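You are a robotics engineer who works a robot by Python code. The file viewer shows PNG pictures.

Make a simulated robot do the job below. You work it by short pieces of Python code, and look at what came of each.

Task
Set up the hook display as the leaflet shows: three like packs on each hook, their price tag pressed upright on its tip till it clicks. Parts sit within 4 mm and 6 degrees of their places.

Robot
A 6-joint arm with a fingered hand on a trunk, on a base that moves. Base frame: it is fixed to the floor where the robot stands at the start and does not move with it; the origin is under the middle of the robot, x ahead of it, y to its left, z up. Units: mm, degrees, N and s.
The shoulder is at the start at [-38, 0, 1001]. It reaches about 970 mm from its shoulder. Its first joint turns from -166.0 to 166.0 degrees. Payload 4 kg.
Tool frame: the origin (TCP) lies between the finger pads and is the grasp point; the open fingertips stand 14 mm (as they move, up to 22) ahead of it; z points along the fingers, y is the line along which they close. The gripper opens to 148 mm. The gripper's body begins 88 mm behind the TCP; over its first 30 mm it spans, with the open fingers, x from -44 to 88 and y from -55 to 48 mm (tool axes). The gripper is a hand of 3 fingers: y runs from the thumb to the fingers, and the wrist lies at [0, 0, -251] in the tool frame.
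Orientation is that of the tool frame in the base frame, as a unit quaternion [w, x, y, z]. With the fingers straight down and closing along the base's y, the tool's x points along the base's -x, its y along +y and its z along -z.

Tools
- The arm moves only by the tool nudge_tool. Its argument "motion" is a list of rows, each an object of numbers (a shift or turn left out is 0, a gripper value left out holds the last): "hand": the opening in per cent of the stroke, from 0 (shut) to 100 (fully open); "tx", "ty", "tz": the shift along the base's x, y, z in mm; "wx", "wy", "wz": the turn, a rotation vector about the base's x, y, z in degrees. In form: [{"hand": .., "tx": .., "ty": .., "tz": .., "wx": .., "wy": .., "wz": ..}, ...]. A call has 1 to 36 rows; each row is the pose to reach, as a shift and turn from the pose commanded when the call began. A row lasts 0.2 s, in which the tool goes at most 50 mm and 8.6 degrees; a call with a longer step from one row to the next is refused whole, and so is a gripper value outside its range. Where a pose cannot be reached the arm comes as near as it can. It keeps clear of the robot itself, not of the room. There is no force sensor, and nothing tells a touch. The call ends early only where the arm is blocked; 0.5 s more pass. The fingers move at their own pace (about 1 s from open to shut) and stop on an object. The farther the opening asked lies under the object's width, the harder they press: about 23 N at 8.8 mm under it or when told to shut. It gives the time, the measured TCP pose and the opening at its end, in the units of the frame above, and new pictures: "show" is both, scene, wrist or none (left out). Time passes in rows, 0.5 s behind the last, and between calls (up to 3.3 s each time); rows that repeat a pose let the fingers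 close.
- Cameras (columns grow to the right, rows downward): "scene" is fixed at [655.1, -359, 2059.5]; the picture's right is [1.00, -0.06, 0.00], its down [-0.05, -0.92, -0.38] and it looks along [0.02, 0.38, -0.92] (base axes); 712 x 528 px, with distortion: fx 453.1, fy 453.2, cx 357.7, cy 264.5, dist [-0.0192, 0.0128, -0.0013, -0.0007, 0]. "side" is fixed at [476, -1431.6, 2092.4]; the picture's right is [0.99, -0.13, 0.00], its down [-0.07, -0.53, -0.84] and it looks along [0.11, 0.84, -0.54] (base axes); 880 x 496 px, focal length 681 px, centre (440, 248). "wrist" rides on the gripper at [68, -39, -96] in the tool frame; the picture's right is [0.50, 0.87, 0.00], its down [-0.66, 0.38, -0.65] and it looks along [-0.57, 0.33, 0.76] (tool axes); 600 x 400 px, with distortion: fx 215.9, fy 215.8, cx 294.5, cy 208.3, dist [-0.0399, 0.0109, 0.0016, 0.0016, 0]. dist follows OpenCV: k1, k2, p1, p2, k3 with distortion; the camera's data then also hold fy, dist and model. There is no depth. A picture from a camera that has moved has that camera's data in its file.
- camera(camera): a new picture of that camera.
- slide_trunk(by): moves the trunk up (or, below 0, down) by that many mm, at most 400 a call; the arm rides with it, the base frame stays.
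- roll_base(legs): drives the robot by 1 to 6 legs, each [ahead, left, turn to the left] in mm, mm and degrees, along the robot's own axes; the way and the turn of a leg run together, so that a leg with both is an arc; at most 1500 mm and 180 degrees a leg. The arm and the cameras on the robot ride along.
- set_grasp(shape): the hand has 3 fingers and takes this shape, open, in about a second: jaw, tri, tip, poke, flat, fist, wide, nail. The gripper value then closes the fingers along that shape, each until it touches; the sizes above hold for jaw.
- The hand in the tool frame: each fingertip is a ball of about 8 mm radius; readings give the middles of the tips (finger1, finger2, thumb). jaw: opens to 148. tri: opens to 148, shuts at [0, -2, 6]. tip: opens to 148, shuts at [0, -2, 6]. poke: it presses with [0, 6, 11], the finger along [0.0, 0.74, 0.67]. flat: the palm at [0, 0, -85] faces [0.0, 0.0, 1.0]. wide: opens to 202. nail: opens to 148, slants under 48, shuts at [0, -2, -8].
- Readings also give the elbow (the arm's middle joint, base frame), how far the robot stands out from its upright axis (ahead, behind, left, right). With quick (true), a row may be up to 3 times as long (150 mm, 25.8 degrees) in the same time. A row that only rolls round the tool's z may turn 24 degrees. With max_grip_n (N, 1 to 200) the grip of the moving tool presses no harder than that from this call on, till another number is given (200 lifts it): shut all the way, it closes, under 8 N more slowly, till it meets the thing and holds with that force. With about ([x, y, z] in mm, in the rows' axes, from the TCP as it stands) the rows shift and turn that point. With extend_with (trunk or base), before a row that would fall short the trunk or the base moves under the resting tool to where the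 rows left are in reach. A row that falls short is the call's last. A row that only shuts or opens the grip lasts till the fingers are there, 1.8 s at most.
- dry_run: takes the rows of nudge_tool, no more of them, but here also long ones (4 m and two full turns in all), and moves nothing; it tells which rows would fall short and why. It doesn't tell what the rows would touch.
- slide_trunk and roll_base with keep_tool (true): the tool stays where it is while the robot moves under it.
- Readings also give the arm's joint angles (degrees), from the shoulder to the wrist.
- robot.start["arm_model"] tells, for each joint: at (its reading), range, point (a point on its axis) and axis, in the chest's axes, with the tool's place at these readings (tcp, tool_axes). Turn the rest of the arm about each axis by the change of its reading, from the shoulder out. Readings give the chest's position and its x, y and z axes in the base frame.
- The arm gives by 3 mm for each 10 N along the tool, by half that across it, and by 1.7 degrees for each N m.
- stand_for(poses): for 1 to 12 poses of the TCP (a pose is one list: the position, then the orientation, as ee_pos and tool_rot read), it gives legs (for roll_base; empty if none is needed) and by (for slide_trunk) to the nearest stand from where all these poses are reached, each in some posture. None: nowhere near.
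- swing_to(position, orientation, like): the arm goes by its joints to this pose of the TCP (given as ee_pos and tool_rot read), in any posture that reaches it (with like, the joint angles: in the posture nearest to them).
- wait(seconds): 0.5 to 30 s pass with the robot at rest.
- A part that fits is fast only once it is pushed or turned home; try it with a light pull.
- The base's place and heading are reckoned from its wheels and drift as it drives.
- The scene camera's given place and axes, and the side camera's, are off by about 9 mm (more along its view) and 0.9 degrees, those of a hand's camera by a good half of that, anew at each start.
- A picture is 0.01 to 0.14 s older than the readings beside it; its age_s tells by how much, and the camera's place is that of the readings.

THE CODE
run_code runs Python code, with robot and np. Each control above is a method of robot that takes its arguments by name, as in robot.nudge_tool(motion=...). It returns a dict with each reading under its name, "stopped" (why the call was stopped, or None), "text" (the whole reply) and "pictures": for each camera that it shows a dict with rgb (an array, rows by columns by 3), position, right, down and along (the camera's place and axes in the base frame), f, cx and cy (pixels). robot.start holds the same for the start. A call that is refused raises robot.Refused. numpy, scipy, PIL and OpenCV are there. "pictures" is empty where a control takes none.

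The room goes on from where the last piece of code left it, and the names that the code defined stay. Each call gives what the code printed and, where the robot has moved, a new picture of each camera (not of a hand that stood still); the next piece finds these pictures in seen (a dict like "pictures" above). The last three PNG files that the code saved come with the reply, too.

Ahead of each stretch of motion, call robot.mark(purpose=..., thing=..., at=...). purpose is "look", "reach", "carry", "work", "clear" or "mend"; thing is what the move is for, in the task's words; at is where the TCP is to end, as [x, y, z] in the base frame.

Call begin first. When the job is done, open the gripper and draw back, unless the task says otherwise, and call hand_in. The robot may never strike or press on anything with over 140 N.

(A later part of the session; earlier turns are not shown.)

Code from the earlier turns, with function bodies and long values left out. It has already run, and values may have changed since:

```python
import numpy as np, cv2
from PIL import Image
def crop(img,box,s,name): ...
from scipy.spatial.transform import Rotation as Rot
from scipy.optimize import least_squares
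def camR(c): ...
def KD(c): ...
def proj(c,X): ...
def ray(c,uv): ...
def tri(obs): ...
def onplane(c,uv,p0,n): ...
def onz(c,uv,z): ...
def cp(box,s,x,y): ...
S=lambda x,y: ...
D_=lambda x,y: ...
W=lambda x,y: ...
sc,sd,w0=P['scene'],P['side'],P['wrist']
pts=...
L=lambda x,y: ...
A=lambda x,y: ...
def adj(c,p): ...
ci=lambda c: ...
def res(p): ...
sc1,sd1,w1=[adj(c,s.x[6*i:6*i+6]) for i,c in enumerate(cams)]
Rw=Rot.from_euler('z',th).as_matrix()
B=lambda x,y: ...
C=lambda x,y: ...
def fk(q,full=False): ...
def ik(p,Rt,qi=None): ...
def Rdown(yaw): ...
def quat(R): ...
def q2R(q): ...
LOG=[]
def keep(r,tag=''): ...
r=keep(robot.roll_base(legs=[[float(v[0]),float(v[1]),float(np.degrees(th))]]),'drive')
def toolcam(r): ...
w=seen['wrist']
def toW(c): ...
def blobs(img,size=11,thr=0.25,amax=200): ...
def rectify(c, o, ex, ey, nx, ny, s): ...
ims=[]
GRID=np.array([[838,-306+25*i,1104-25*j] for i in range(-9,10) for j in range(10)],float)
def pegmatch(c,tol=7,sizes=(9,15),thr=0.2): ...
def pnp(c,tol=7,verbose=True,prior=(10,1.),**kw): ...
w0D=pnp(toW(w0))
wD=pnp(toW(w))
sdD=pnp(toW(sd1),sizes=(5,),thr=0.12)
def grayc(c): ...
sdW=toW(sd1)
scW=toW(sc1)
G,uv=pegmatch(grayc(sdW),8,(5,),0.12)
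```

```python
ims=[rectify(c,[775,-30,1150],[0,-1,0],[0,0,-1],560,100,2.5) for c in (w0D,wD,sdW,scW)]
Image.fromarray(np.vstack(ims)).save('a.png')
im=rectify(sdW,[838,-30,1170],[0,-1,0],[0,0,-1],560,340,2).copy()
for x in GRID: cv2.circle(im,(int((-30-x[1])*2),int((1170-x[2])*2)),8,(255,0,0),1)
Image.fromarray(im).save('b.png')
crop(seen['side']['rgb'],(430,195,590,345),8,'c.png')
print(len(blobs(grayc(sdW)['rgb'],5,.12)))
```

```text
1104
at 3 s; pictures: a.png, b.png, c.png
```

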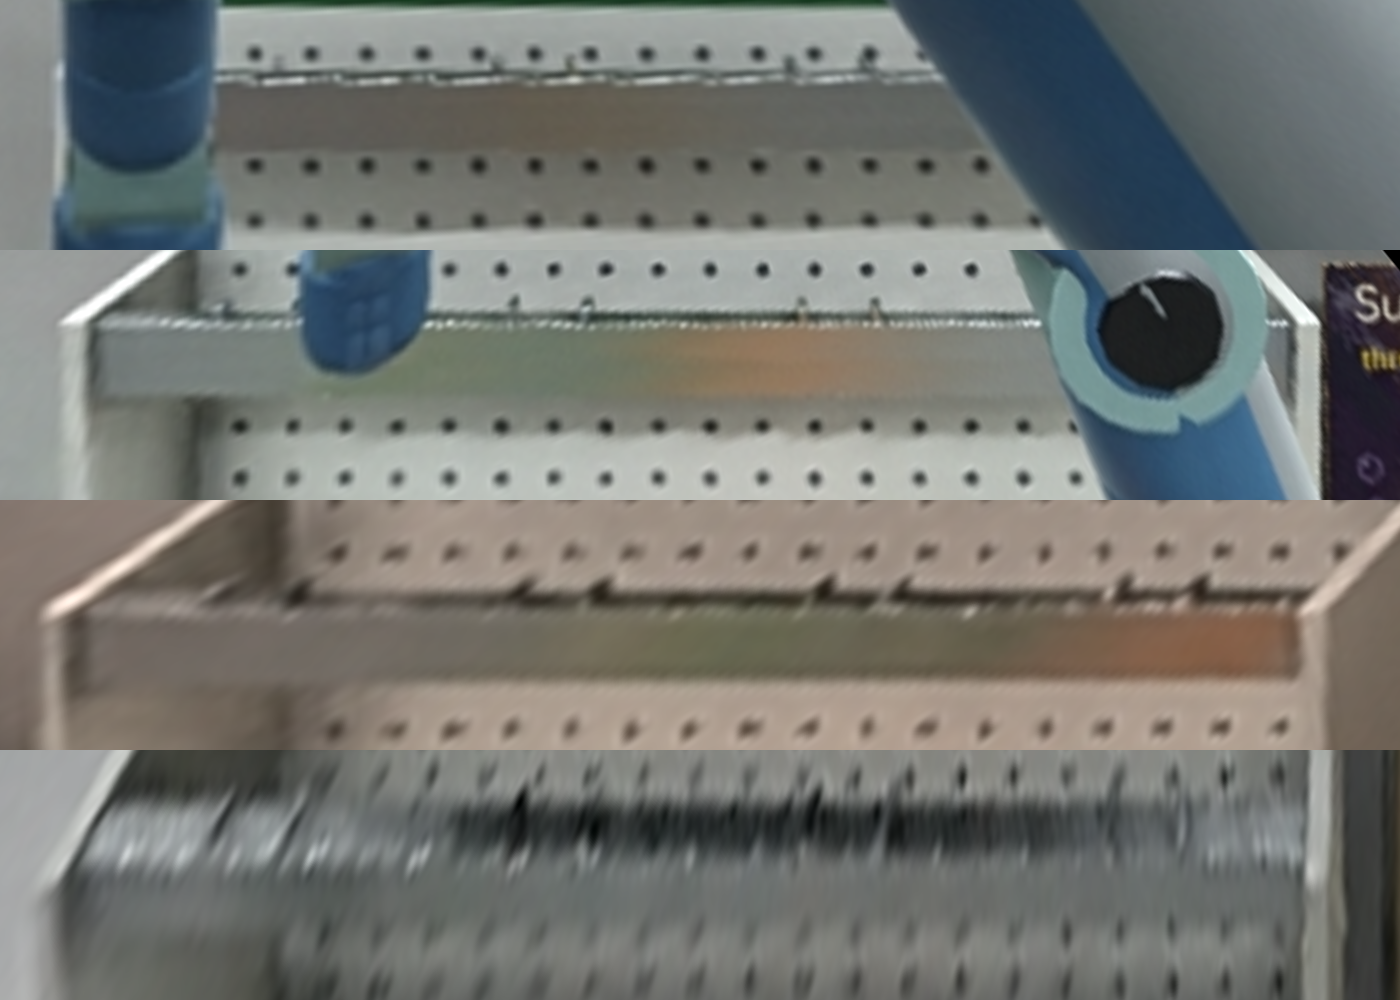

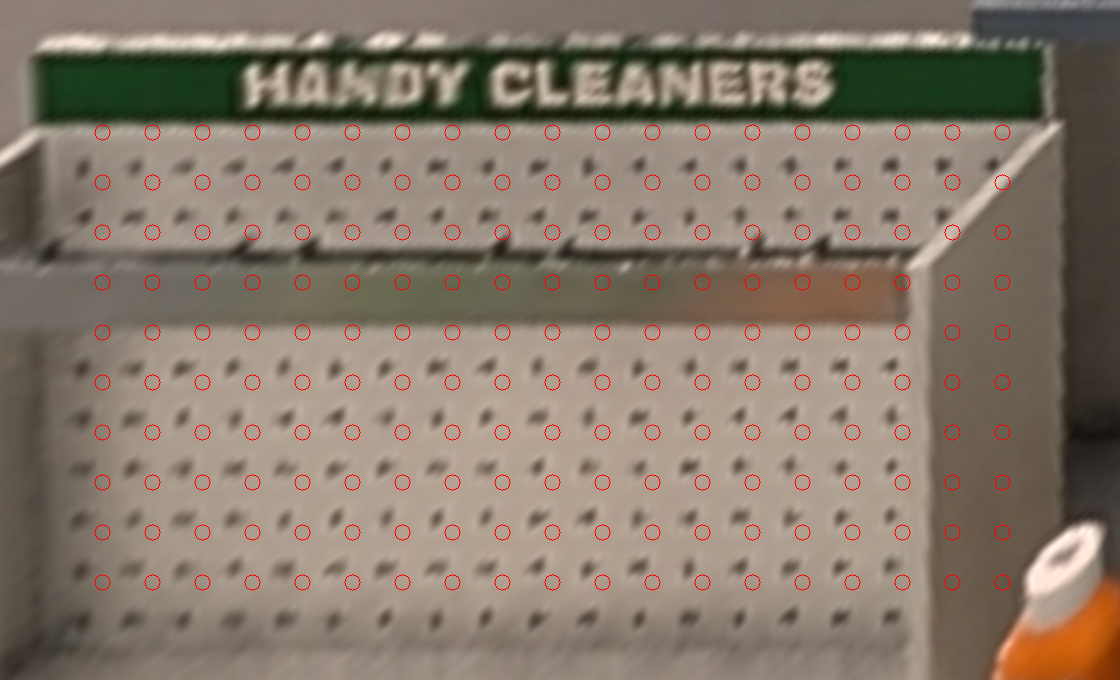

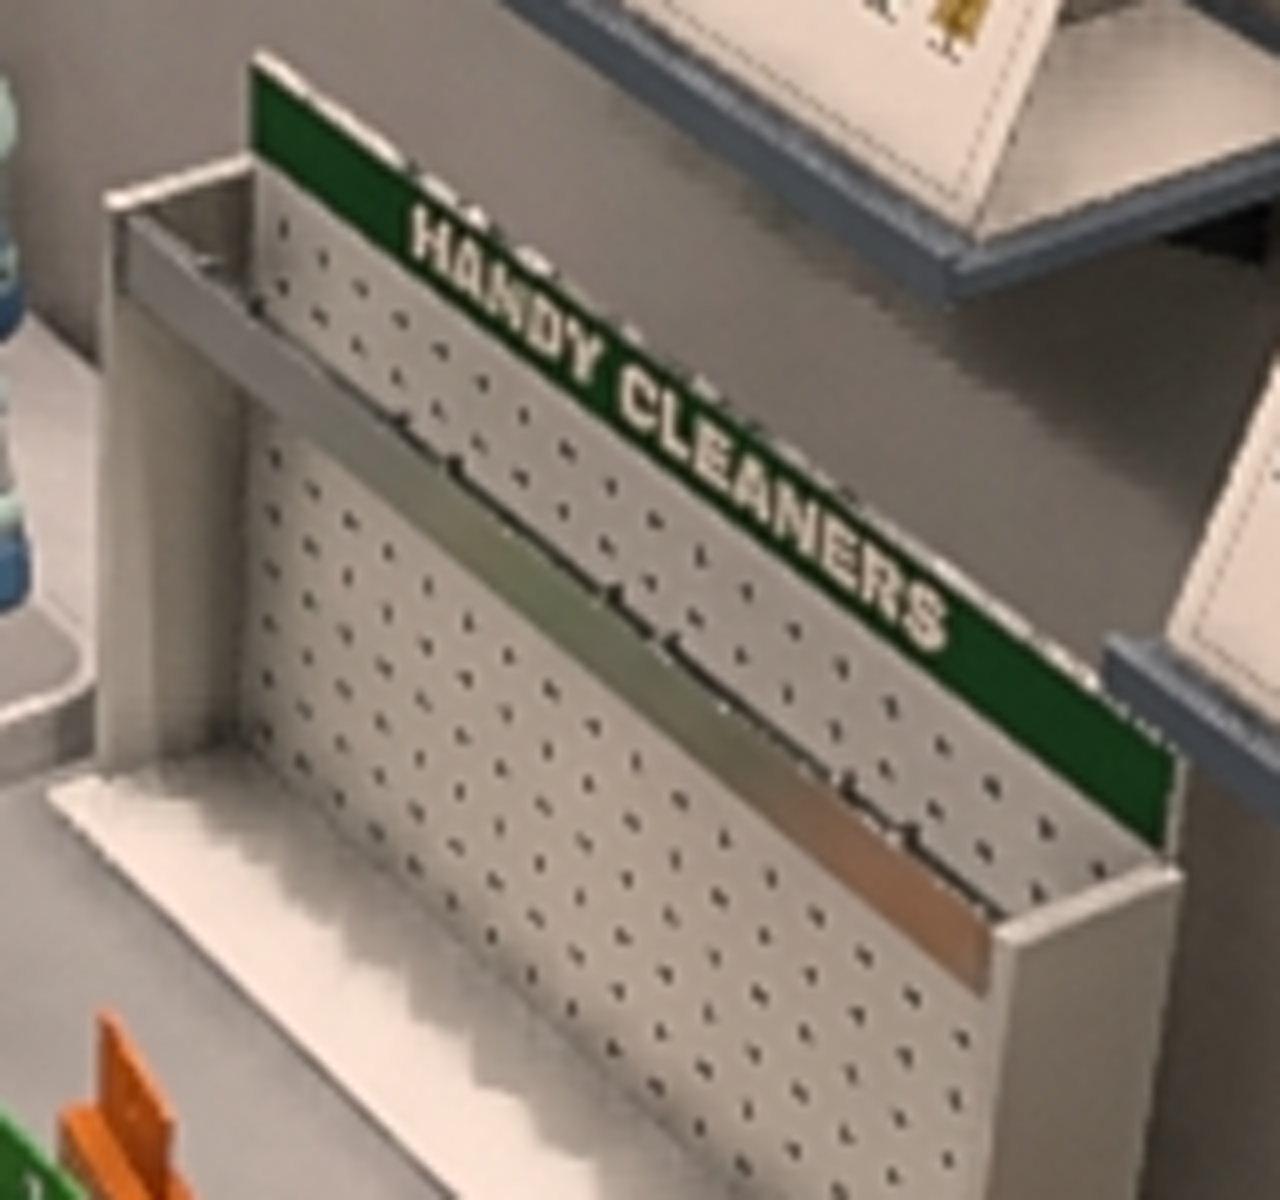

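```python
c=grayc(sdW); c['position']=c['position']-np.array([0,9,-17.5])
Gs,uvs=pegmatch(c,5,(5,),0.12); print(len(Gs))
W2=lambda x,y:cp((120,130),5,x,y); W3=lambda x,y:cp((120,0),7,x,y); W4=lambda x,y:cp((290,0),6,x,y); D2=lambda x,y:cp((430,195),8,x,y)
camsD={'sc':scW,'sd':c,'w0':w0D,'w1':wD}
nm={id(sc):'sc',id(sd):'sd',id(w0):'w0'}
ties={k:[(nm[id(cc)],uv) for cc,uv in v] for k,v in pts.items() if k not in('drain','headTR')}
ties['tableFL'].append(('w1',W4(1033,478))); ties['baseFL'].append(('w1',W2(1068,400)))
ties['sideLtopF'].append(('w1',W2(1119,836))); ties['tip1'].append(('w1',W3(914,80)))
ties['root1'].append(('w1',W3(742,595))); ties['root4'].append(('w1',W3(259,322)))
ties['tabG1'].append(('w1',W4(526,1219))); ties['tabO1'].append(('w1',W4(818,786)))
ties['headTL']=[('w1',W2(1034,992)),('sd',D2(252,62))]
fixed={'sd':(Gs,uvs),'w0':w0D['peg'],'w1':wD['peg']}
cn=list(camsD); names=list(ties); X0=np.array([tri([(camsD[c_],uv) for c_,uv in ties[k]])[0] for k in names])
def res(p):
    cs={k:adj(camsD[k],p[6*i:6*i+6]) for i,k in enumerate(cn)}; X=p[24:].reshape(-1,3); r=[]
    for k,x in zip(names,X):
        for c_,uv in ties[k]: r+=list((proj(cs[c_],x)[0]-uv)/0.4)
    for k,(G,uv) in fixed.items(): r+=list((proj(cs[k],G)-uv).ravel()/0.18)
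    for i in range(4): r+=list(p[6*i:6*i+3]/15)+list(p[6*i+3:6*i+6]/1.)
    g=lambda k:X[names.index(k)]
    r+=[(g('tableFL')[2]-g('tableFR')[2])/.5,(g('sideLtopF')[2]-g('sideRtopF')[2])/.5,(g('tabO1')[2]-g('tabB4')[2])/.5,(g('tabO1')[2]-g('tabG1')[2])/.5,(g('tip1')[2]-g('tip4')[2])/.5]
    return np.array(r)
s=least_squares(res,np.r_[np.zeros(24),X0.ravel()],loss='soft_l1')
print(np.round(s.x[:24].reshape(4,6),2).tolist(),s.cost)
CD={k:adj(camsD[k],s.x[6*i:6*i+6]) for i,k in enumerate(cn)}; CD['sd']['rgb']=sd['rgb']
X=dict(zip(names,s.x[24:].reshape(-1,3)))
for k in names: print(k,X[k],[ (c_,(proj(CD[c_],X[k])[0]-uv).round(1).tolist()) for c_,uv in ties[k]])
for k,o in (('sc',sc),('sd',sd),('w0',w0),('w1',w)):
    o=toW(o); print(k,CD[k]['position']-o['position'],np.degrees(Rot.from_matrix(camR(CD[k]).T@camR(o)).as_rotvec()).round(2).tolist())
```

```text
133
[[6.03, -0.83, 10.74, 0.04, 0.04, 0.07], [0.62, 14.45, -5.18, -0.09, -0.02, -0.23], [0.02, 0.8, -0.63, -0.02, -0.05, -0.07], [0.0, 0.04, -0.04, -0.0, -0.0, -0.0]] 138.44416592430676
tableFL [357.  -33.3 854.1] [('sc', [-0.1, -0.0]), ('sd', [-0.4, -0.1]), ('w0', [0.2, 0.3]), ('w1', [-0.5, -0.3])]
tableFR [ 357.4 -579.   854. ] [('sc', [-0.2, -0.0]), ('sd', [0.5, -0.1]), ('w0', [-0.0, -0.1])]
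baseFL [756.2 -53.7 866.5] [('sc', [0.0, 0.3]), ('sd', [-0.1, -0.1]), ('w0', [0.2, -0.1]), ('w1', [-0.1, 0.3])]
baseFR [ 758.7 -559.5  863.3] [('sc', [0.0, -0.0]), ('w0', [-0.0, -0.0])]
sideLtopF [ 775.7  -55.6 1120.6] [('sc', [-0.0, -0.1]), ('sd', [-1.0, -0.2]), ('w1', [-0.8, -0.1])]
sideRtopF [ 777.1 -556.4 1120.7] [('sc', [-0.2, -0.0]), ('sd', [0.3, -0.0])]
tip1 [ 472.5 -426.4  895.7] [('sc', [-0.2, 0.2]), ('sd', [-0.5, -0.0]), ('w1', [-0.2, 0.2])]
tip2 [ 473.  -467.2  895.8] [('sc', [-0.1, -0.0]), ('sd', [0.1, 0.0])]
tip3 [ 472.3 -506.2  895.3] [('sc', [-0.2, -0.0]), ('sd', [0.2, 0.0])]
tip4 [ 472.7 -546.6  895.8] [('sc', [-0.2, -0.1]), ('sd', [0.2, 0.1])]
root1 [ 589.1 -425.7  895.6] [('sc', [0.7, -0.6]), ('sd', [-0.4, 0.1]), ('w1', [-0.1, -0.2])]
root4 [ 588.6 -546.5  896. ] [('sc', [0.2, -0.4]), ('sd', [0.3, -0.1]), ('w1', [0.1, -0.5])]
tabO1 [460.5 -87.9 988.6] [('sd', [-0.6, 0.4]), ('sc', [0.2, 0.3]), ('w0', [-0.9, 0.2]), ('w1', [6.2, 4.8])]
tabG1 [614.8 -64.3 988.6] [('sd', [-0.6, -0.1]), ('sc', [0.3, -0.0]), ('w0', [0.0, 0.2]), ('w1', [-0.0, -0.2])]
tabB4 [ 403.9 -483.2  988.9] [('sd', [-0.0, -0.2]), ('sc', [0.7, 1.6]), ('w0', [0.4, -0.5])]
shelfFL [ 755.8  -89.  1340. ] [('sc', [-0.0, -0.0]), ('sd', [0.1, 0.0])]
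shelfFR [ 763.9 -519.8 1336.4] [('sc', [-0.3, -0.0]), ('sd', [0.6, -0.1])]
leafTR [ 870.2 -517.4 1623.8] [('sc', [0.2, -0.0]), ('sd', [-0.4, 0.2])]
headTL [ 837.2  -58.2 1162.5] [('w1', [-0.1, -0.2]), ('sd', [-0.1, -0.4])]
sc [ 9.  -5.7  8.2] [0.6, -0.06, 1.12]
sd [ 1.6 10.7 11.1] [-0.37, -0.38, -0.65]
w0 [ 4.1  3.4 -0.7] [-0.3, -0.12, 0.09]
w1 [-0.   3.4  0.3] [-0.29, -0.02, -0.17]
at 3 s; pictures: none, as the robot has not moved
```

```python
def sphere_outline(c,X,rad,n=48):
    d=np.array(X)-c['position']; L_=np.linalg.norm(d); d/=L_
    u=np.cross(d,[0.3,0.2,0.9]); u/=np.linalg.norm(u); v=np.cross(d,u); al=np.arcsin(rad/L_)
    t=np.linspace(0,2*np.pi,n)
    return proj(c,c['position']+100*(np.cos(al)*d+np.sin(al)*(np.cos(t)[:,None]*u+np.sin(t)[:,None]*v)))
def view(c,box,s,lines=(),dots=(),name=None,gamma=1.0):
    x0,y0,x1,y1=[int(v) for v in box]
    H_,W_=c['rgb'].shape[:2]; pad=200
    big=cv2.copyMakeBorder(c['rgb'],pad,pad,pad,pad,cv2.BORDER_CONSTANT)
    im=cv2.resize(big[y0+pad:y1+pad,x0+pad:x1+pad],None,fx=s,fy=s,interpolation=cv2.INTER_CUBIC)
    if gamma!=1: im=(255*(im/255.)**gamma).astype(np.uint8)
    f=lambda uv:np.round(((np.array(uv)-[x0,y0]+.5)*s-.5)*16).astype(np.int32)
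    for l in lines: cv2.polylines(im,[f(l)],False,(255,0,0),1,cv2.LINE_AA,4)
    for d in dots: cv2.circle(im,tuple(int(v) for v in f(d)),40,(255,0,255),1,cv2.LINE_AA,4)
    if name: Image.fromarray(im).save(name)
    return im
tc0=np.array([68.,-39,-96.5]); Rtc0=np.array([[0.5,0.866,0],[-0.655,0.378,-0.6544],[-0.567,0.327,0.756]])
ct=dict(w); ct['position']=tc0; ct['right'],ct['down'],ct['along']=Rtc0
ft=np.array(r['fingertips'])
ims=[]
for x in ft:
    u=proj(ct,x)[0]; ims.append(view(ct,(u[0]-45,u[1]-30,u[0]+45,u[1]+60),5,[sphere_outline(ct,x,8)],[u]))
Image.fromarray(np.hstack([i[:445,:445] for i in ims])).save('a.png')
crop(seen['side']['rgb'],(360,120,460,280),8,'b.png')
```

```text
at 3 s; pictures: a.png, b.png
```

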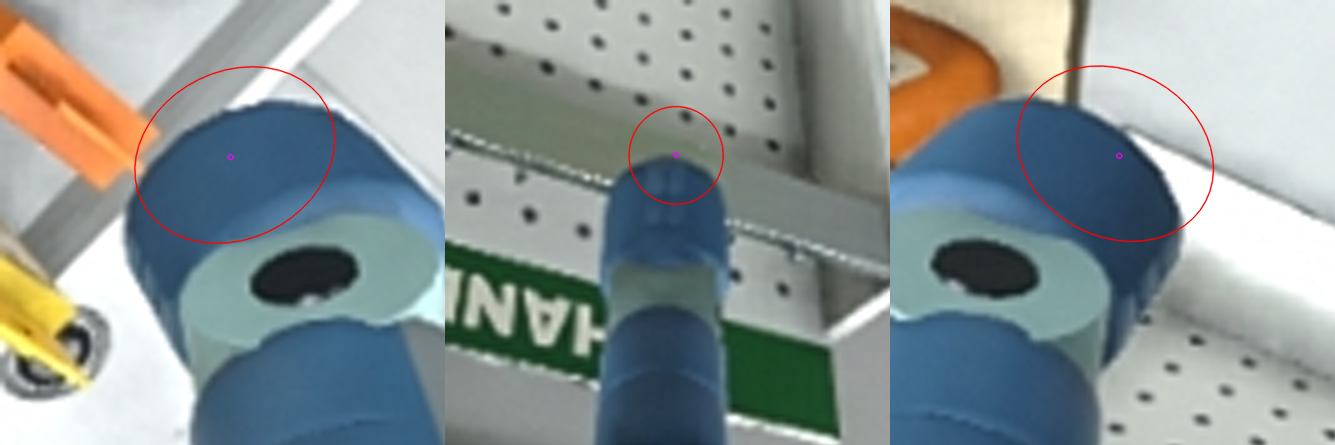

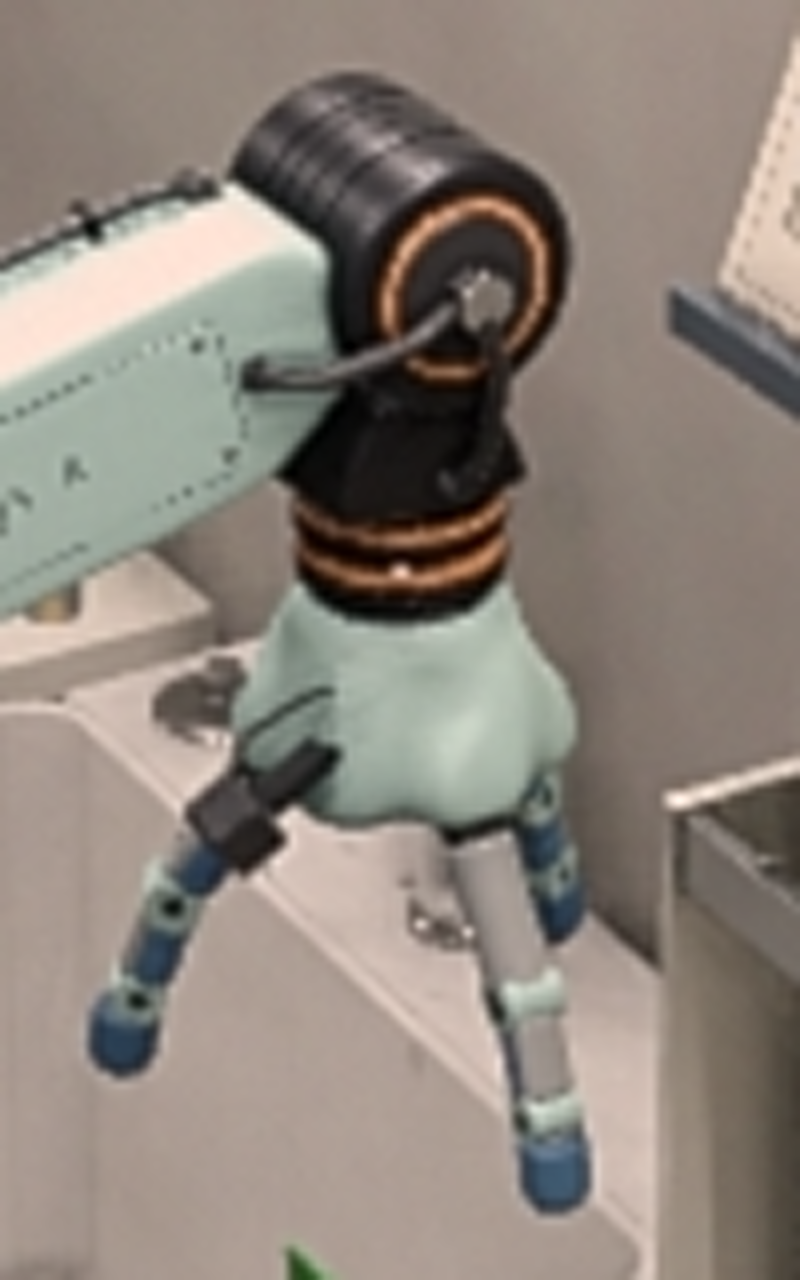

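```python
def cam(k,r_=None):
    c=dict(CD['sc' if k=='scene' else 'sd']); c['rgb']=(r_['pictures'] if r_ else seen)[k]['rgb']; return c
eeW=np.array(r['ee_pos'])@Rw; RtW=Rw.T@q2R(r['tool_rot'])
pW=eeW+ft@RtW.T; wr=eeW+RtW@[0,0,-251]
cs,cd=cam('scene'),cam('side')
view(cd,(360,120,460,280),8,[sphere_outline(cd,x,8) for x in pW]+[proj(cd,[wr+[0,-55,0],wr+[0,55,0]]),proj(cd,[wr,eeW])],[proj(cd,wr)[0],proj(cd,wD['position'])[0]],'a.png')
view(cs,(260,200,380,360),8,[sphere_outline(cs,x,8) for x in pW]+[proj(cs,[wr+[0,-55,0],wr+[0,55,0]]),proj(cs,[wr,eeW])],[proj(cs,wr)[0],proj(cs,wD['position'])[0]],'b.png')
```

```text
at 3 s; pictures: a.png, b.png
```

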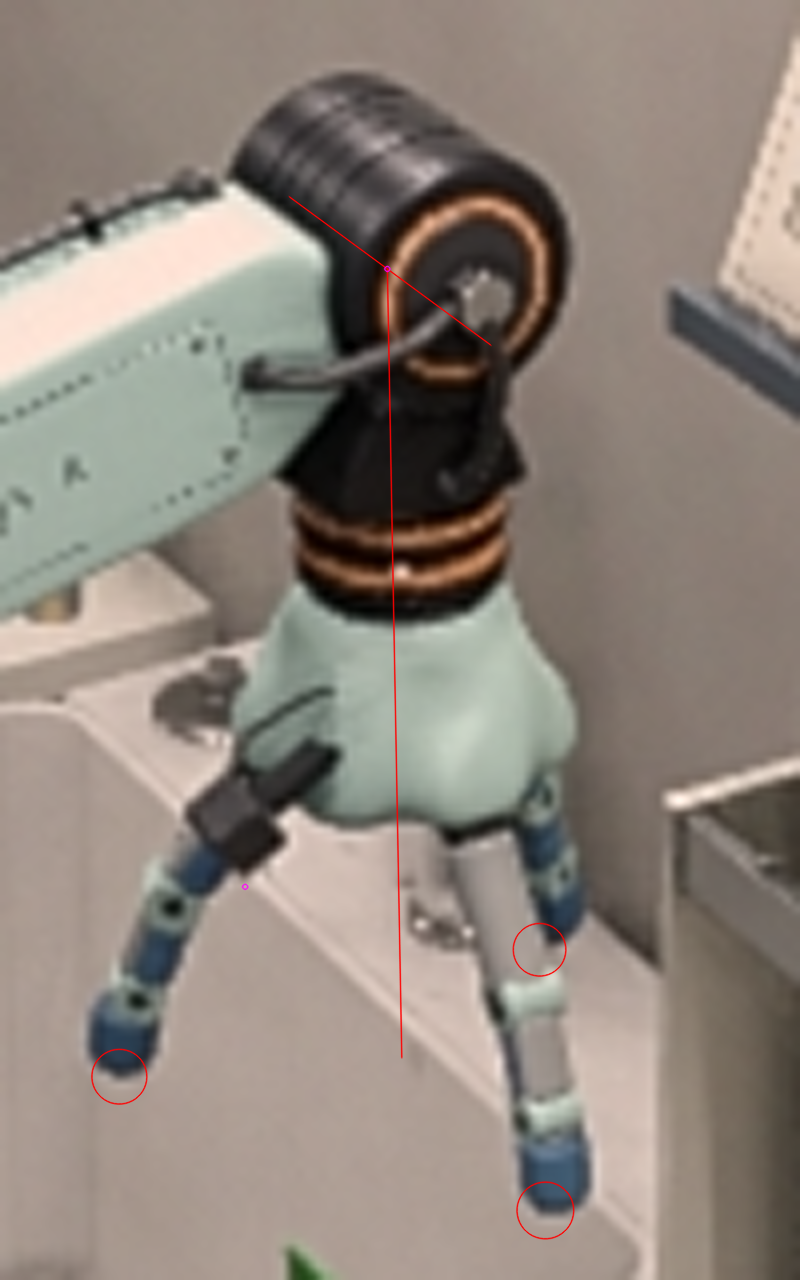

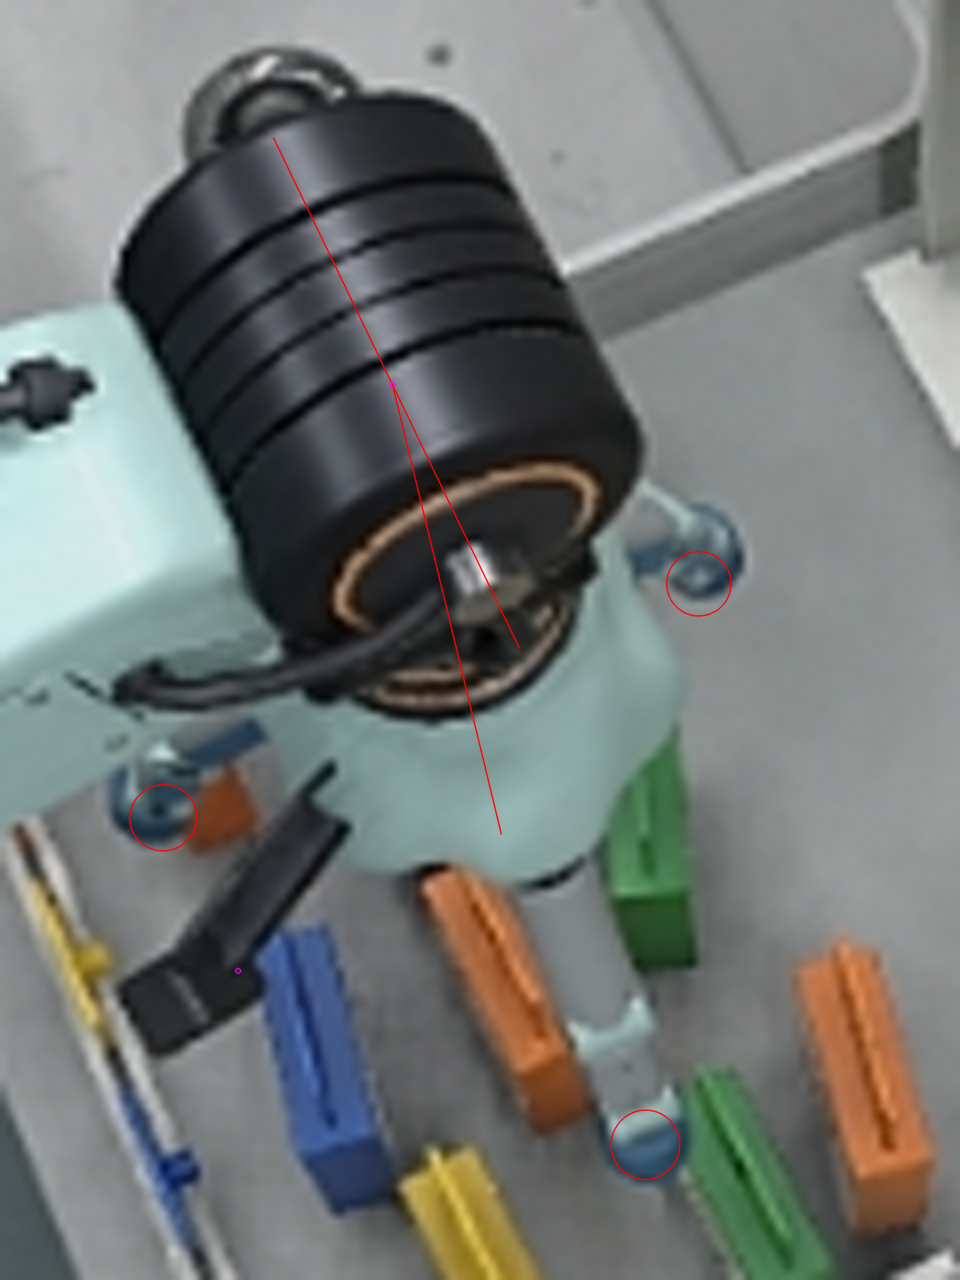

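```python
from scipy.spatial.transform import Slerp
ST={'p':np.array(r['ee_pos'])@Rw,'R':Rdown(90.25),'hand':100.}
print(np.degrees(Rot.from_matrix(RtW@Rdown(90).T).as_rotvec()).round(2))
def plan(wps,v=200.,w_=38.,acc=500.,blend=25.,hold=0,hand=None,hand_at=0.0):
    # wps: list of (p,R or None[,vmax]); returns list of (p,R) rows, 0.2 s apart
    ps=[ST['p']];Rs=[ST['R']];vs=[]
    for x in wps:
        ps.append(np.array(x[0],float)); Rs.append(Rs[-1] if x[1] is None else x[1]); vs.append(x[2] if len(x)>2 else v)
    Pp=[ps[0]];Rv=[np.zeros(3)];Vm=[vs[0]]
    for i in range(len(vs)):
        r0=Rot.from_matrix(Rs[i]@Rs[0].T).as_rotvec(); r1=Rot.from_matrix(Rs[i+1]@Rs[0].T).as_rotvec()
        L_=max(np.linalg.norm(ps[i+1]-ps[i]),np.degrees(np.linalg.norm(r1-r0))*v/w_,1e-3); n=max(int(np.ceil(L_/0.5)),1)
        for k in range(1,n+1): Pp.append(ps[i]+(ps[i+1]-ps[i])*k/n); Rv.append(r0+(r1-r0)*k/n); Vm.append(vs[i])
    Z=np.c_[np.array(Pp),np.degrees(np.array(Rv))*v/w_]; Vm=np.array(Vm,float)
    m=int(blend/0.5)
    if m>0 and len(wps)>1:
        Z2=Z.copy()
        for i in range(len(Z)):
            k=min(m,i,len(Z)-1-i); Z2[i]=Z[i-k:i+k+1].mean(0)
        Z=Z2
    ds=np.maximum(np.linalg.norm(np.diff(Z[:,:3],axis=0),axis=1),np.linalg.norm(np.diff(Z[:,3:],axis=0),axis=1))+1e-9
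    V=Vm.copy(); V[0]=0; V[-1]=0
    for i in range(1,len(V)): V[i]=min(V[i],np.sqrt(V[i-1]**2+2*acc*ds[i-1]))
    for i in range(len(V)-2,-1,-1): V[i]=min(V[i],np.sqrt(V[i+1]**2+2*acc*ds[i]))
    T=np.r_[0,np.cumsum(2*ds/np.maximum(V[1:]+V[:-1],5))]
    n=max(int(np.ceil(T[-1]/0.2)),1); ts=np.arange(1,n+1)*T[-1]/n
    Zr=np.stack([np.interp(ts,T,Z[:,j]) for j in range(6)],1)
    rows=[(z[:3],Rot.from_rotvec(np.radians(z[3:]*w_/v)).as_matrix()@Rs[0]) for z in Zr]
    rows[-1]=(ps[-1],Rs[-1])
    return rows+[rows[-1]]*hold
def torows(rows,hands):
    out=[]
    for (p,R),h in zip(rows,hands):
        t=Rw@(p-ST['p']); wv=Rw@np.degrees(Rot.from_matrix(R@ST['R'].T).as_rotvec())
        d=dict(tx=float(t[0]),ty=float(t[1]),tz=float(t[2]),wx=float(wv[0]),wy=float(wv[1]),wz=float(wv[2]))
        if h is not None: d['hand']=float(h)
        out.append(d)
    return out
def run(rows,hands=None,show='both',tag='',**kw):
    if hands is None: hands=[None]*len(rows)
    r=robot.nudge_tool(motion=torows(rows,hands),**({'show':show} if show else {}),**kw)
    ST['p'],ST['R']=rows[-1][0].copy(),rows[-1][1].copy()
    hs=[h for h in hands if h is not None]
    if hs: ST['hand']=hs[-1]
    r['cmd']=(ST['p'].copy(),ST['R'].copy()); keep(r,tag)
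    e=np.array(r['ee_pos'])@Rw; Rm=Rw.T@q2R(r['tool_rot'])
    print(f"[{len(LOG)-1}] {tag} t={r['clock']} rows={len(rows)} cmd",ST['p'],'meas-cmd',e-ST['p'],'rot',np.degrees(Rot.from_matrix(Rm@ST['R'].T).as_rotvec()).round(2).tolist(),'gap',r['finger_gap'],'stopped',r['stopped'])
    if r['stopped']: print(r['text'])
    return r
def go(wps,hand=None,hand_row=0,show='both',tag='',grip=None,**kw):
    rows=plan(wps,**kw); hands=[None]*len(rows)
    if hand is not None: hands[min(hand_row,len(rows)-1)]=hand
    return run(rows,hands,show,tag,**({'max_grip_n':grip} if grip else {}))
def dry(wps,**kw):
    rows=plan(wps,**kw); return robot.dry_run(motion=torows(rows,[None]*len(rows)))['text']
def mark(purpose,thing,p): robot.mark(purpose=purpose,thing=thing,at=[float(x) for x in Rw@np.array(p,float)])
r['cmd']=(ST['p'].copy(),ST['R'].copy())
for tgt in ([690,-486,1140],[690,-126,1140],[505,-546,890]):
    print(dry([(tgt,Rdown(90))]))
mark('reach','hook',[505,-546,891])
r=go([([505,-546,1010],Rdown(90))],hand=20,tag='above hook4')
print(r['text'])
```

```text
[-0.1  0.   0.2]
every row is in reach
fingertips at the last pose, as now bent (base frame): [[745.0, -165.0, 1135.0], [876.0, -109.0, 1135.0], [859.0, -250.0, 1135.0]]
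every row is in reach
fingertips at the last pose, as now bent (base frame): [[603.0, 166.0, 1135.0], [733.0, 222.0, 1135.0], [717.0, 81.0, 1135.0]]
every row is in reach
fingertips at the last pose, as now bent (base frame): [[599.0, -293.0, 885.0], [729.0, -237.0, 885.0], [713.0, -378.0, 885.0]]
[1] above hook4 t=5.7 rows=11 cmd [ 505. -546. 1010.] meas-cmd [-0.4 -1.4  0.4] rot [0.0, 0.0, 0.25] gap 29.3 stopped None
clock: 5.7
ee_pos: [679.9, -303.3, 1010.4]
tool_rot: [0.0, -0.204, 0.979, 0.0]
finger_gap: 29.3
shape: jaw
fingertips: [[15.8, 8.1, 3.9], [-15.2, 8.1, 4.1], [0.3, -21.4, 5.3]]
joint angles: [36.2, -0.4, 0.0, 104.6, 7.3, 66.8, -128.6]
elbow: [356.5, -222.9, 1361.6]
joints allow a turn about the tool's z of: [300.0, -40.0]
trunk travel left (down, up): [-150.0, 167.0]
robot x, y, heading: [288.7, -230.1, 23.3]
stands out: [385.0, 316.0, 349.0, 290.0]
chest position: [228.3, -255.1, 1005.4]
chest axes: [[0.899, 0.3917, -0.196], [-0.3994, 0.9168, -0.0001], [0.1797, 0.0783, 0.9806]]
at 6 s; pictures: scene, wrist, side
```

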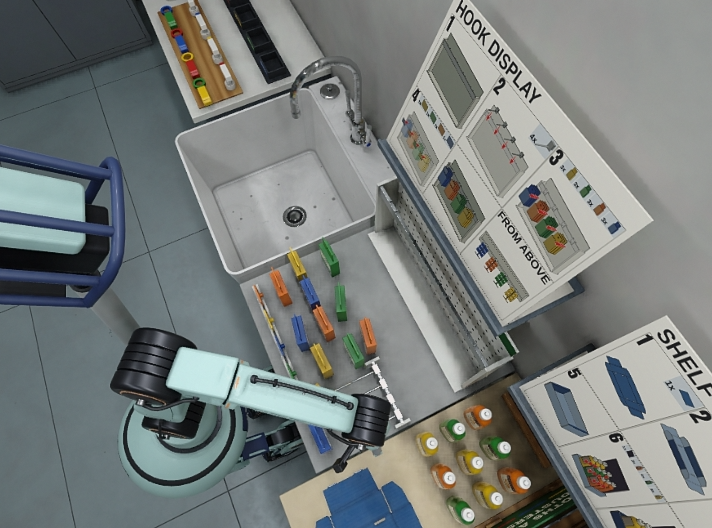

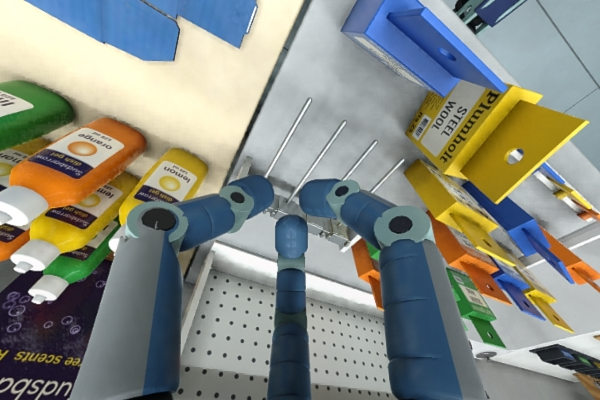

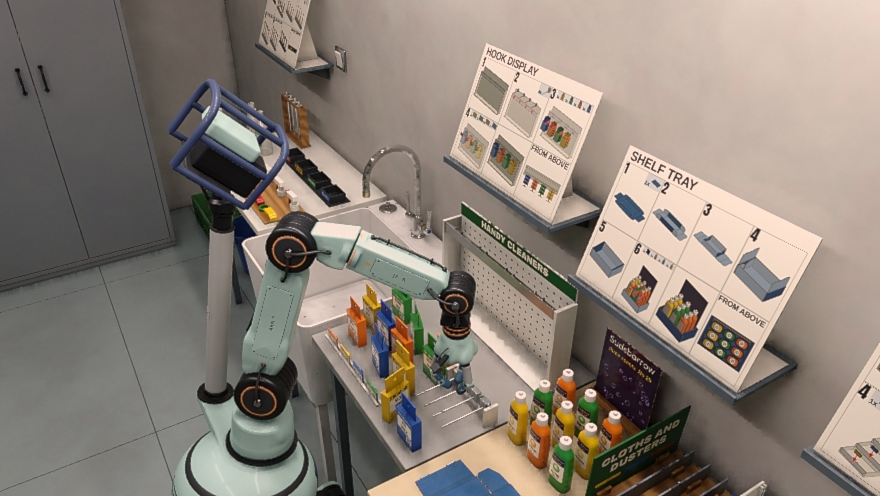

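```python
def wcam(r): return toW(r['pictures']['wrist'])
c=wcam(r); c['position']=c['position']+[0,3.3,0]
w2=pnp(c,tol=8,sizes=(11,17))
print(w2['position']-wcam(r)['position'],np.degrees(Rot.from_matrix(camR(w2).T@camR(wcam(r))).as_rotvec()).round(2).tolist(),toolcam(r)[0])
ft=np.array(r['fingertips'])
ct=dict(r['pictures']['wrist']); ct['position']=tc0+[0,0,0]; ct['right'],ct['down'],ct['along']=Rtc0
ct2=dict(ct); ct2['position']=tc0+[0,0,10]
view(ct,(200,140,380,290),7,[sphere_outline(ct,x,8) for x in ft],[proj(ct2,x)[0] for x in ft],'a.png',0.7)
cd=cam('side',r)
view(cd,(410,320,510,440),10,name='b.png',gamma=.7)
view(w2,(230,80,420,260),6,dots=proj(w2,[X[k] for k in ('tip1','tip2','tip3','tip4','root1','root4')]),name='c.png');
```

```text
pnp n 88 / 88 rms 0.11 d [-0.66, -0.05, -0.45, -0.28, -0.11, -0.2] sd [0.46, 0.3, 0.57, 0.02, 0.08, 0.05]
[-0.7  3.2 -0.5] [-0.28, -0.11, -0.2] [ 68.8 -37.9 -97.1]
Traceback (most recent call last):
  File "code19", line 10, in <module>
    cd=cam('side',r)
  File "code17", line 3, in cam
    c=dict(CD['sc' if k=='scene' else 'sd']); c['rgb']=(r_['pictures'] if r_ else seen)[k]['rgb']; return c
                                                       ~~~~~~~~~~~~~~~~~~~~~~~~~~~~~~~~^^^
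KeyError: 'side'
at 6 s; pictures: a.png
```

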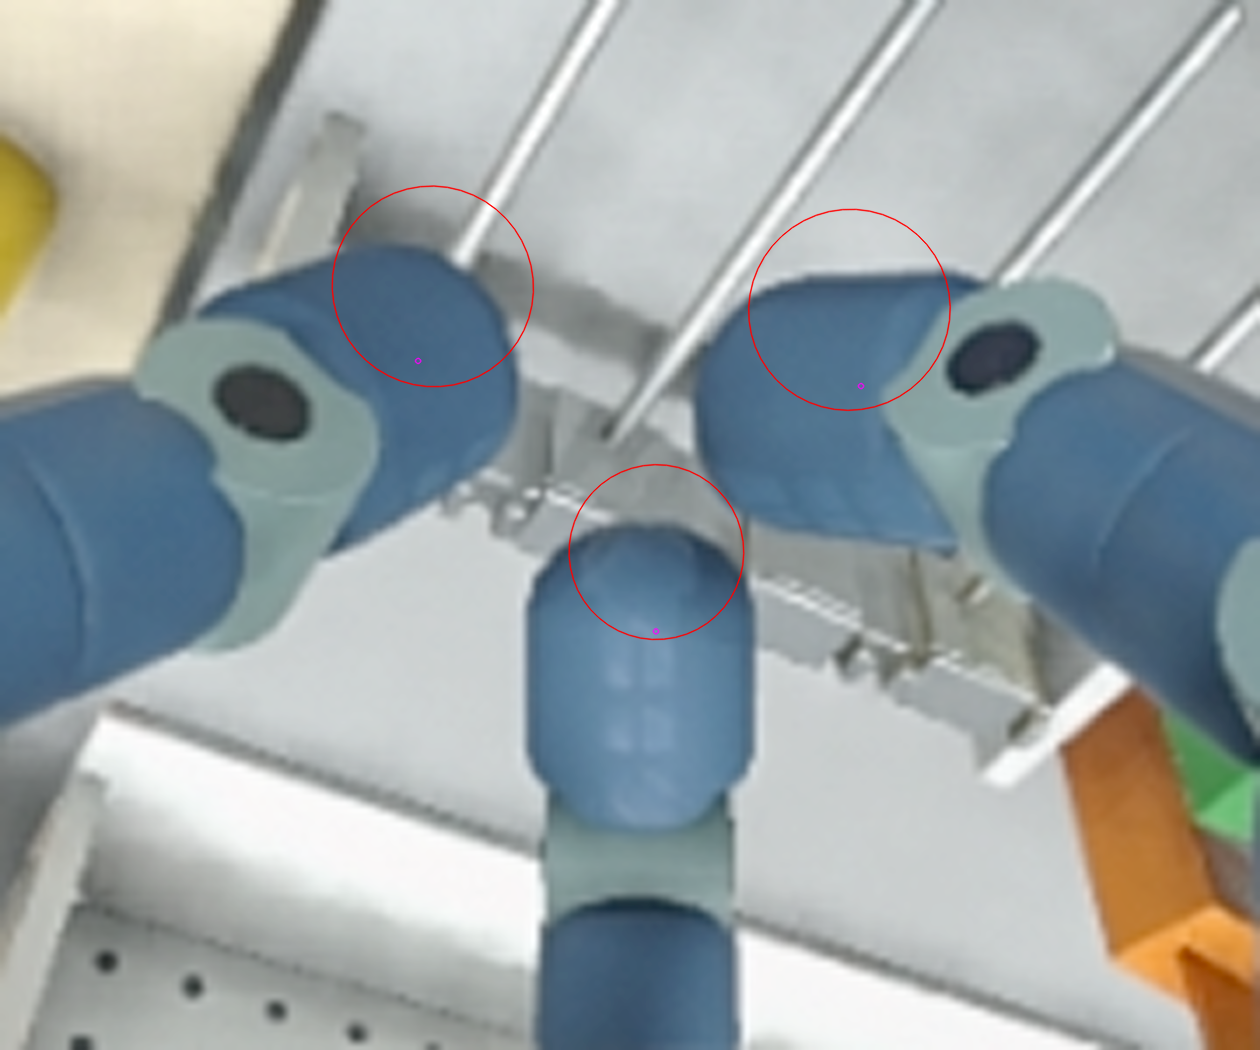

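```python
def snap(r):
    for k in ('scene','side','wrist'):
        if k not in r['pictures']: r['pictures'][k]=robot.camera(camera=k)['pictures'][k]
    return r
r['pictures']['side']=seen['side']
Rnom=camR(wcam(r))@(Rw.T@q2R(r['tool_rot']))
Rtc=camR(w2)@(Rw.T@q2R(r['tool_rot'])); print(np.round(Rtc,4).tolist())
E=lambda x,y:cp((200,140),7,x,y)
sil=[(ft[2],[E(*p) for p in [(385,243),(440,252),(480,285),(505,325),(517,380),(510,430),(480,468)]]),
(ft[0],[E(*p) for p in [(830,275),(770,287),(725,325),(700,370),(696,410),(705,460),(745,510)]]),
(ft[1],[E(*p) for p in [(530,600),(555,560),(600,530),(645,523),(695,533),(735,570),(753,615)]])]
fo=np.array(LOG[0]['fingertips'])
sil+=[(fo[0],[cp((394,101),5,*p) for p in [(128,215),(140,170),(180,130),(240,105)]]),
(fo[1],[cp((247,242),5,p[0]-445,p[1]) for p in [(607,205),(625,172),(665,156),(705,172),(724,205)]]),
(fo[2],[cp((101,101),5,p[0]-890,p[1]) for p in [(1182,215),(1165,168),(1125,128),(1065,103)]])]
def res(p,use):
    c=dict(w); c['position']=tc0+p[:3]; c['right'],c['down'],c['along']=Rtc; out=[]
    for x,uv in [sil[i] for i in use]:
        d=ray(c,np.array(uv)); v=x-c['position']; out+=list(np.linalg.norm(np.cross(d,v),axis=1)-p[3])
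    return np.array(out)
for use in ([0,1,2],[3,4,5],range(6)):
    s=least_squares(res,[0,0,10,8.5],args=(use,)); print(np.round(s.x,2).tolist(),np.round(s.fun,1))
cd=cam('side',r)
view(cd,(410,320,510,440),10,name='b.png',gamma=.7)
view(w2,(230,80,420,260),6,dots=proj(w2,[X[k] for k in ('tip1','tip2','tip3','tip4','root1','root4')]),name='c.png');
```

```text
[[0.4955, 0.8686, 0.0038], [-0.6561, 0.3771, -0.6537], [-0.5693, 0.3214, 0.7567]]
[2.84, 1.66, 9.58, 10.07] [ 0.   0.1 -0.4 -0.6 -0.6 -0.3 -0.4 -0.6 -0.4 -0.3  0.1  0.1  0.4  0.5 -0.4 -0.2  0.1  0.4  0.9  0.9  0.7]
[5.28, 1.29, 9.78, 10.14] [ 0.2  0.6  0.3 -0.1 -0.4 -0.5 -0.7 -0.6 -0.2  0.1  0.4  0.5  0.4]
[3.6, 1.6, 9.48, 9.98] [ 0.6  0.7  0.2 -0.1 -0.2 -0.1 -0.5  0.   0.  -0.1 -0.1 -0.2  0.  -0.  -0.4  0.   0.6  1.   1.6  1.5  1.3  1.2  0.9 -0.1 -1.2  0.1 -0.7 -1.6 -1.6 -0.8  0.
 -0.3 -0.7 -1. ]
at 6 s; pictures: b.png, c.png
```

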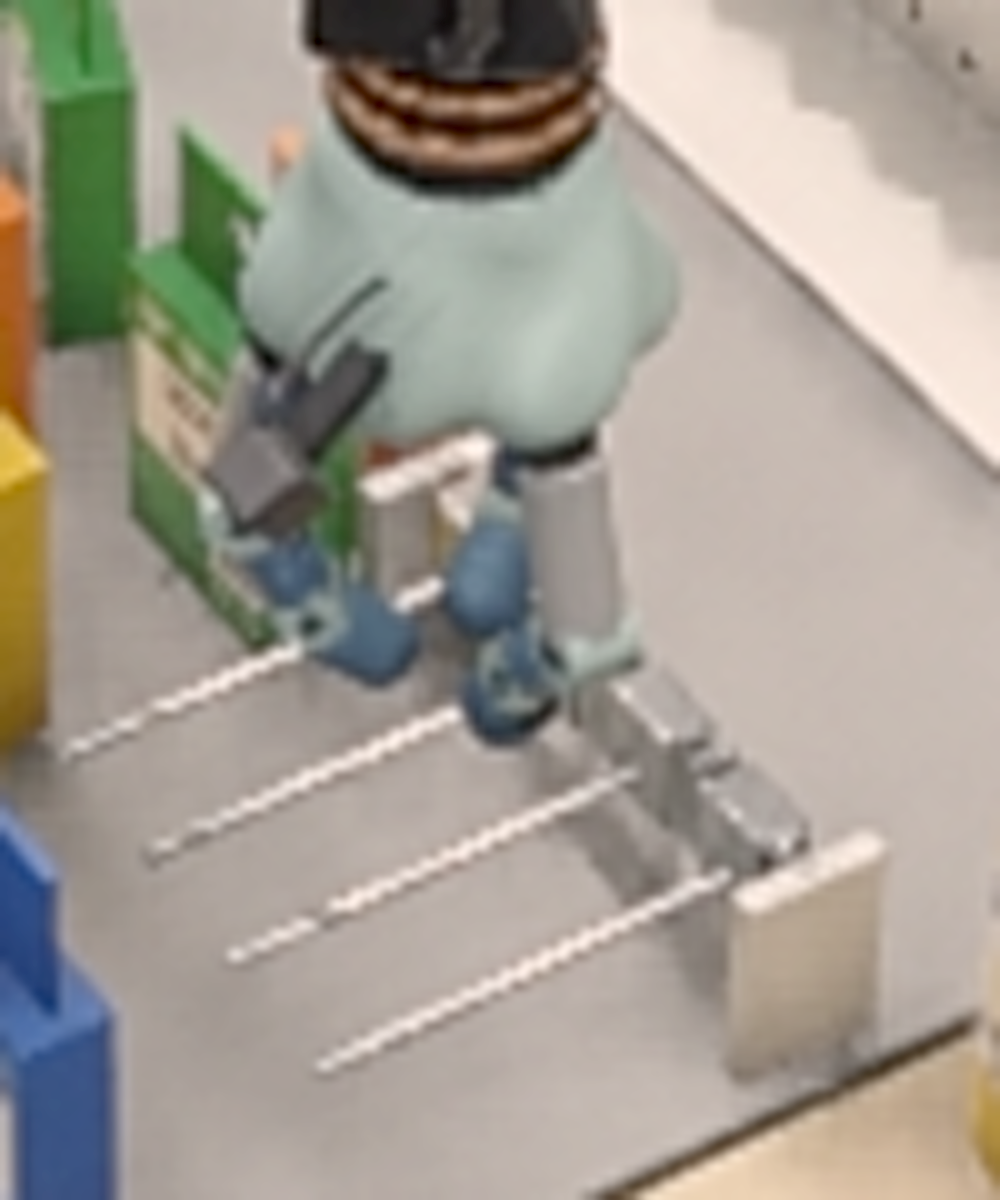

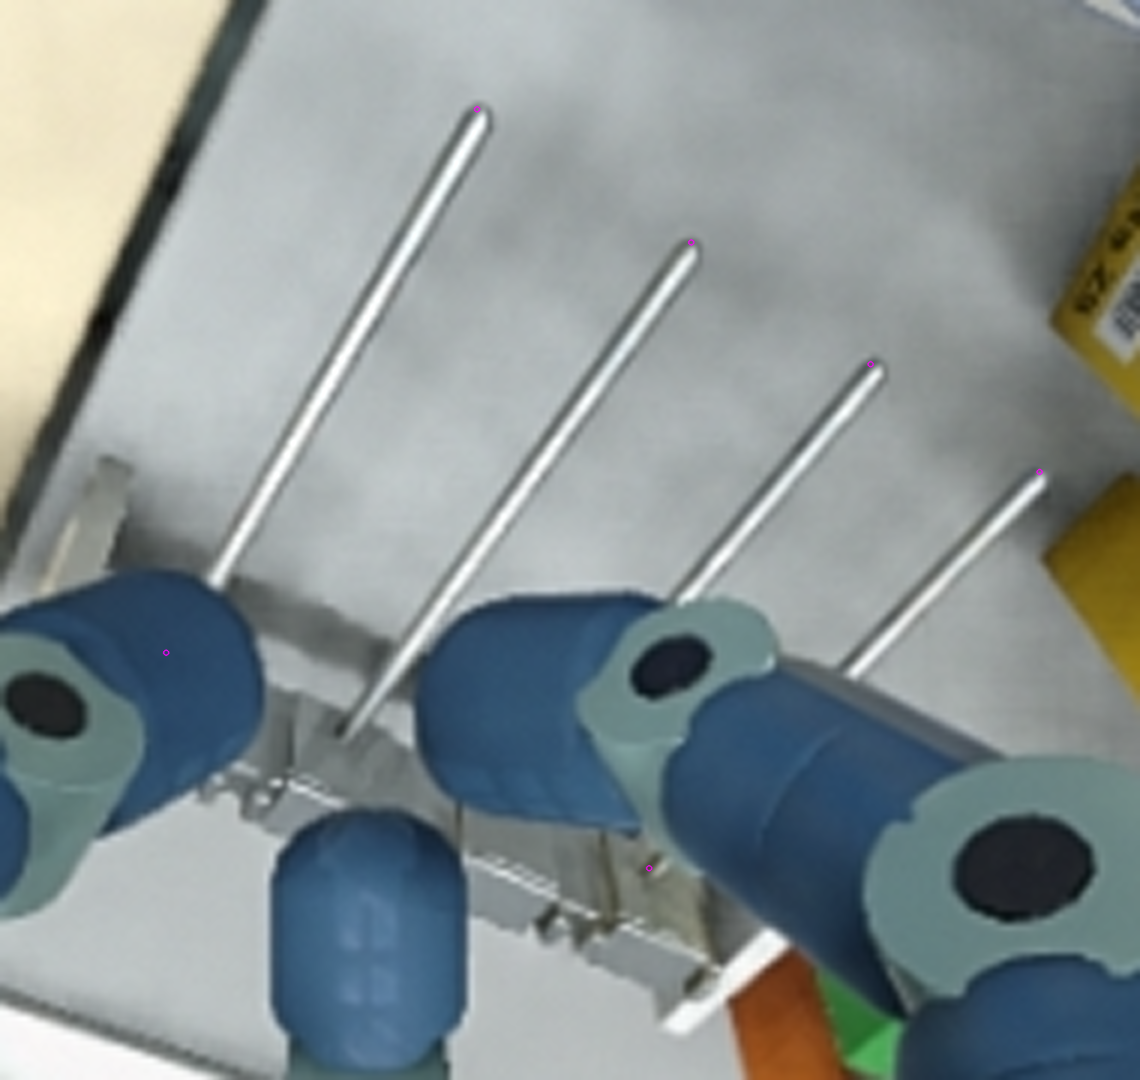

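```python
ce,se=0.6547,0.7559
RN=np.array([[0.5,0.8660,0],[-se*0.866,se*0.5,-ce],[-ce*0.866,ce*0.5,se]]); RN=camR(dict(right=RN[0],down=RN[1],along=RN[2]))
TN=np.array([68.,-39.,-96.])
def toolW(r):
    c=wcam(r); Rt=camR(c).T@RN; return c['position']-Rt@TN,Rt
for x in LOG:
    p,Rt=toolW(x); print(p,p-x['cmd'][0],np.degrees(Rot.from_matrix(Rt@x['cmd'][1].T).as_rotvec()).round(2).tolist(),np.array(x['ee_pos'])@Rw-p)
F=lambda x,y:cp((230,80),6,x,y)
uv=np.array([F(1041,478),F(876,369),F(693,250),F(482,116)])
for z in (894,896,898): print(z,onz(w2,uv,z).tolist())
print(tri([(w2,F(1041,478)),(wD,W3(913,86)),(CD['sd'],D_(469,821)),(CD['sc'],S(412,886))]))
print('root3',onz(w2,F(345,733),896),tri([(w2,F(345,733)),(wD,W3(430,412))]))
```

```text
[ 522.2 -318.8 1241.5] [ 0.1 -0.4  1.6] [-0.02, -0.01, -0.08] [-0.1  0.4 -1.6]
[ 503.7 -546.3 1011.5] [-1.3 -0.3  1.5] [0.05, 0.07, 0.16] [ 0.9 -1.1 -1.1]
894 [[473.5972692421841, -423.81689910291186, 894.0], [473.46838697620655, -464.6567932685713, 894.0], [473.4054304736596, -504.575875507584, 894.0], [473.50390208478217, -545.0423433998649, 894.0]]
896 [[473.2371263685706, -425.30482210836345, 896.0], [473.1094539807451, -465.7613330730013, 896.0], [473.0470884803534, -505.30567620351985, 896.0], [473.14463569237427, -545.3922664219838, 896.0]]
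898 [[472.8769834949571, -426.79274511381504, 898.0], [472.75052098528374, -466.86587287743134, 898.0], [472.68874648704724, -506.03547689945566, 898.0], [472.78536929996636, -545.7421894441027, 898.0]]
(array([ 473.9, -426.3,  896.1]), [array([-1.1,  0.1]), array([-0.4,  0.5]), array([-0.5, -0.1]), array([-0.2,  0.1])])
root3 [ 588.9 -505.5  896. ] (array([ 587.5, -506. ,  897.6]), [array([ 0.1, -0.1]), array([-0.1,  0.1])])
at 6 s; pictures: none, as the robot has not moved
```

```python
DC=np.array([3.3,1.6,9.0]); OFF=np.array([2.9,1.7,9.0])
RTC=Rot.from_rotvec(np.radians([0,0,0])).as_matrix()
# camera rotation on the hand, from the two pegboard fits
RT=camR(dict(zip(('right','down','along'),(camR(wD)@toolW(LOG[0])[1]+camR(w2)@toolW(LOG[1])[1])/2)))
def toolD(r):
    p,Rt=toolW(r); return p+OFF,Rt
def wcamD(r):
    p,Rt=toolD(r); c=dict(r['pictures']['wrist']); c['position']=p+Rt@(TN+DC); c['right'],c['down'],c['along']=RT@Rt.T; return c
def ctool(r):
    c=dict(r['pictures']['wrist']); c['position']=TN+DC; c['right'],c['down'],c['along']=RT; return c
def cmdfor(pD,r=None):
    r=r or LOG[-1]; return np.array(pD,float)-(toolD(r)[0]-r['cmd'][0])
t=cmdfor([503,-540.4,901.3]); print(t)
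mark('reach','hook',t)
r=snap(go([(t+[0,0,25],Rdown(89.9),150),(t,Rdown(89.9),60)],hand=26,tag='at hook4'))
print(toolD(r)[0],r['fingertips'])
c=wcamD(r); p,Rt=toolD(r)
view(c,(200,130,400,310),6,[sphere_outline(c,p+Rt@x,10) for x in np.array(r['fingertips'])]+[proj(c,[[a_,-545.7,896.3] for a_ in np.linspace(472,589,20)])],name='a.png',gamma=.8);
```

```text
[ 501.4 -541.8  890.8]
[2] at hook4 t=7.5 rows=7 cmd [ 501.4 -541.8  890.8] meas-cmd [ 1.3 -0.3  1.9] rot [0.11, -0.02, -0.01] gap 36.8 stopped None
[ 503.5 -540.6  901.5] [[23.3, 12.7, 5.7], [-22.9, 13.0, 6.4], [0.5, -26.5, 6.3]]
at 8 s; pictures: scene, wrist, side, a.png
```

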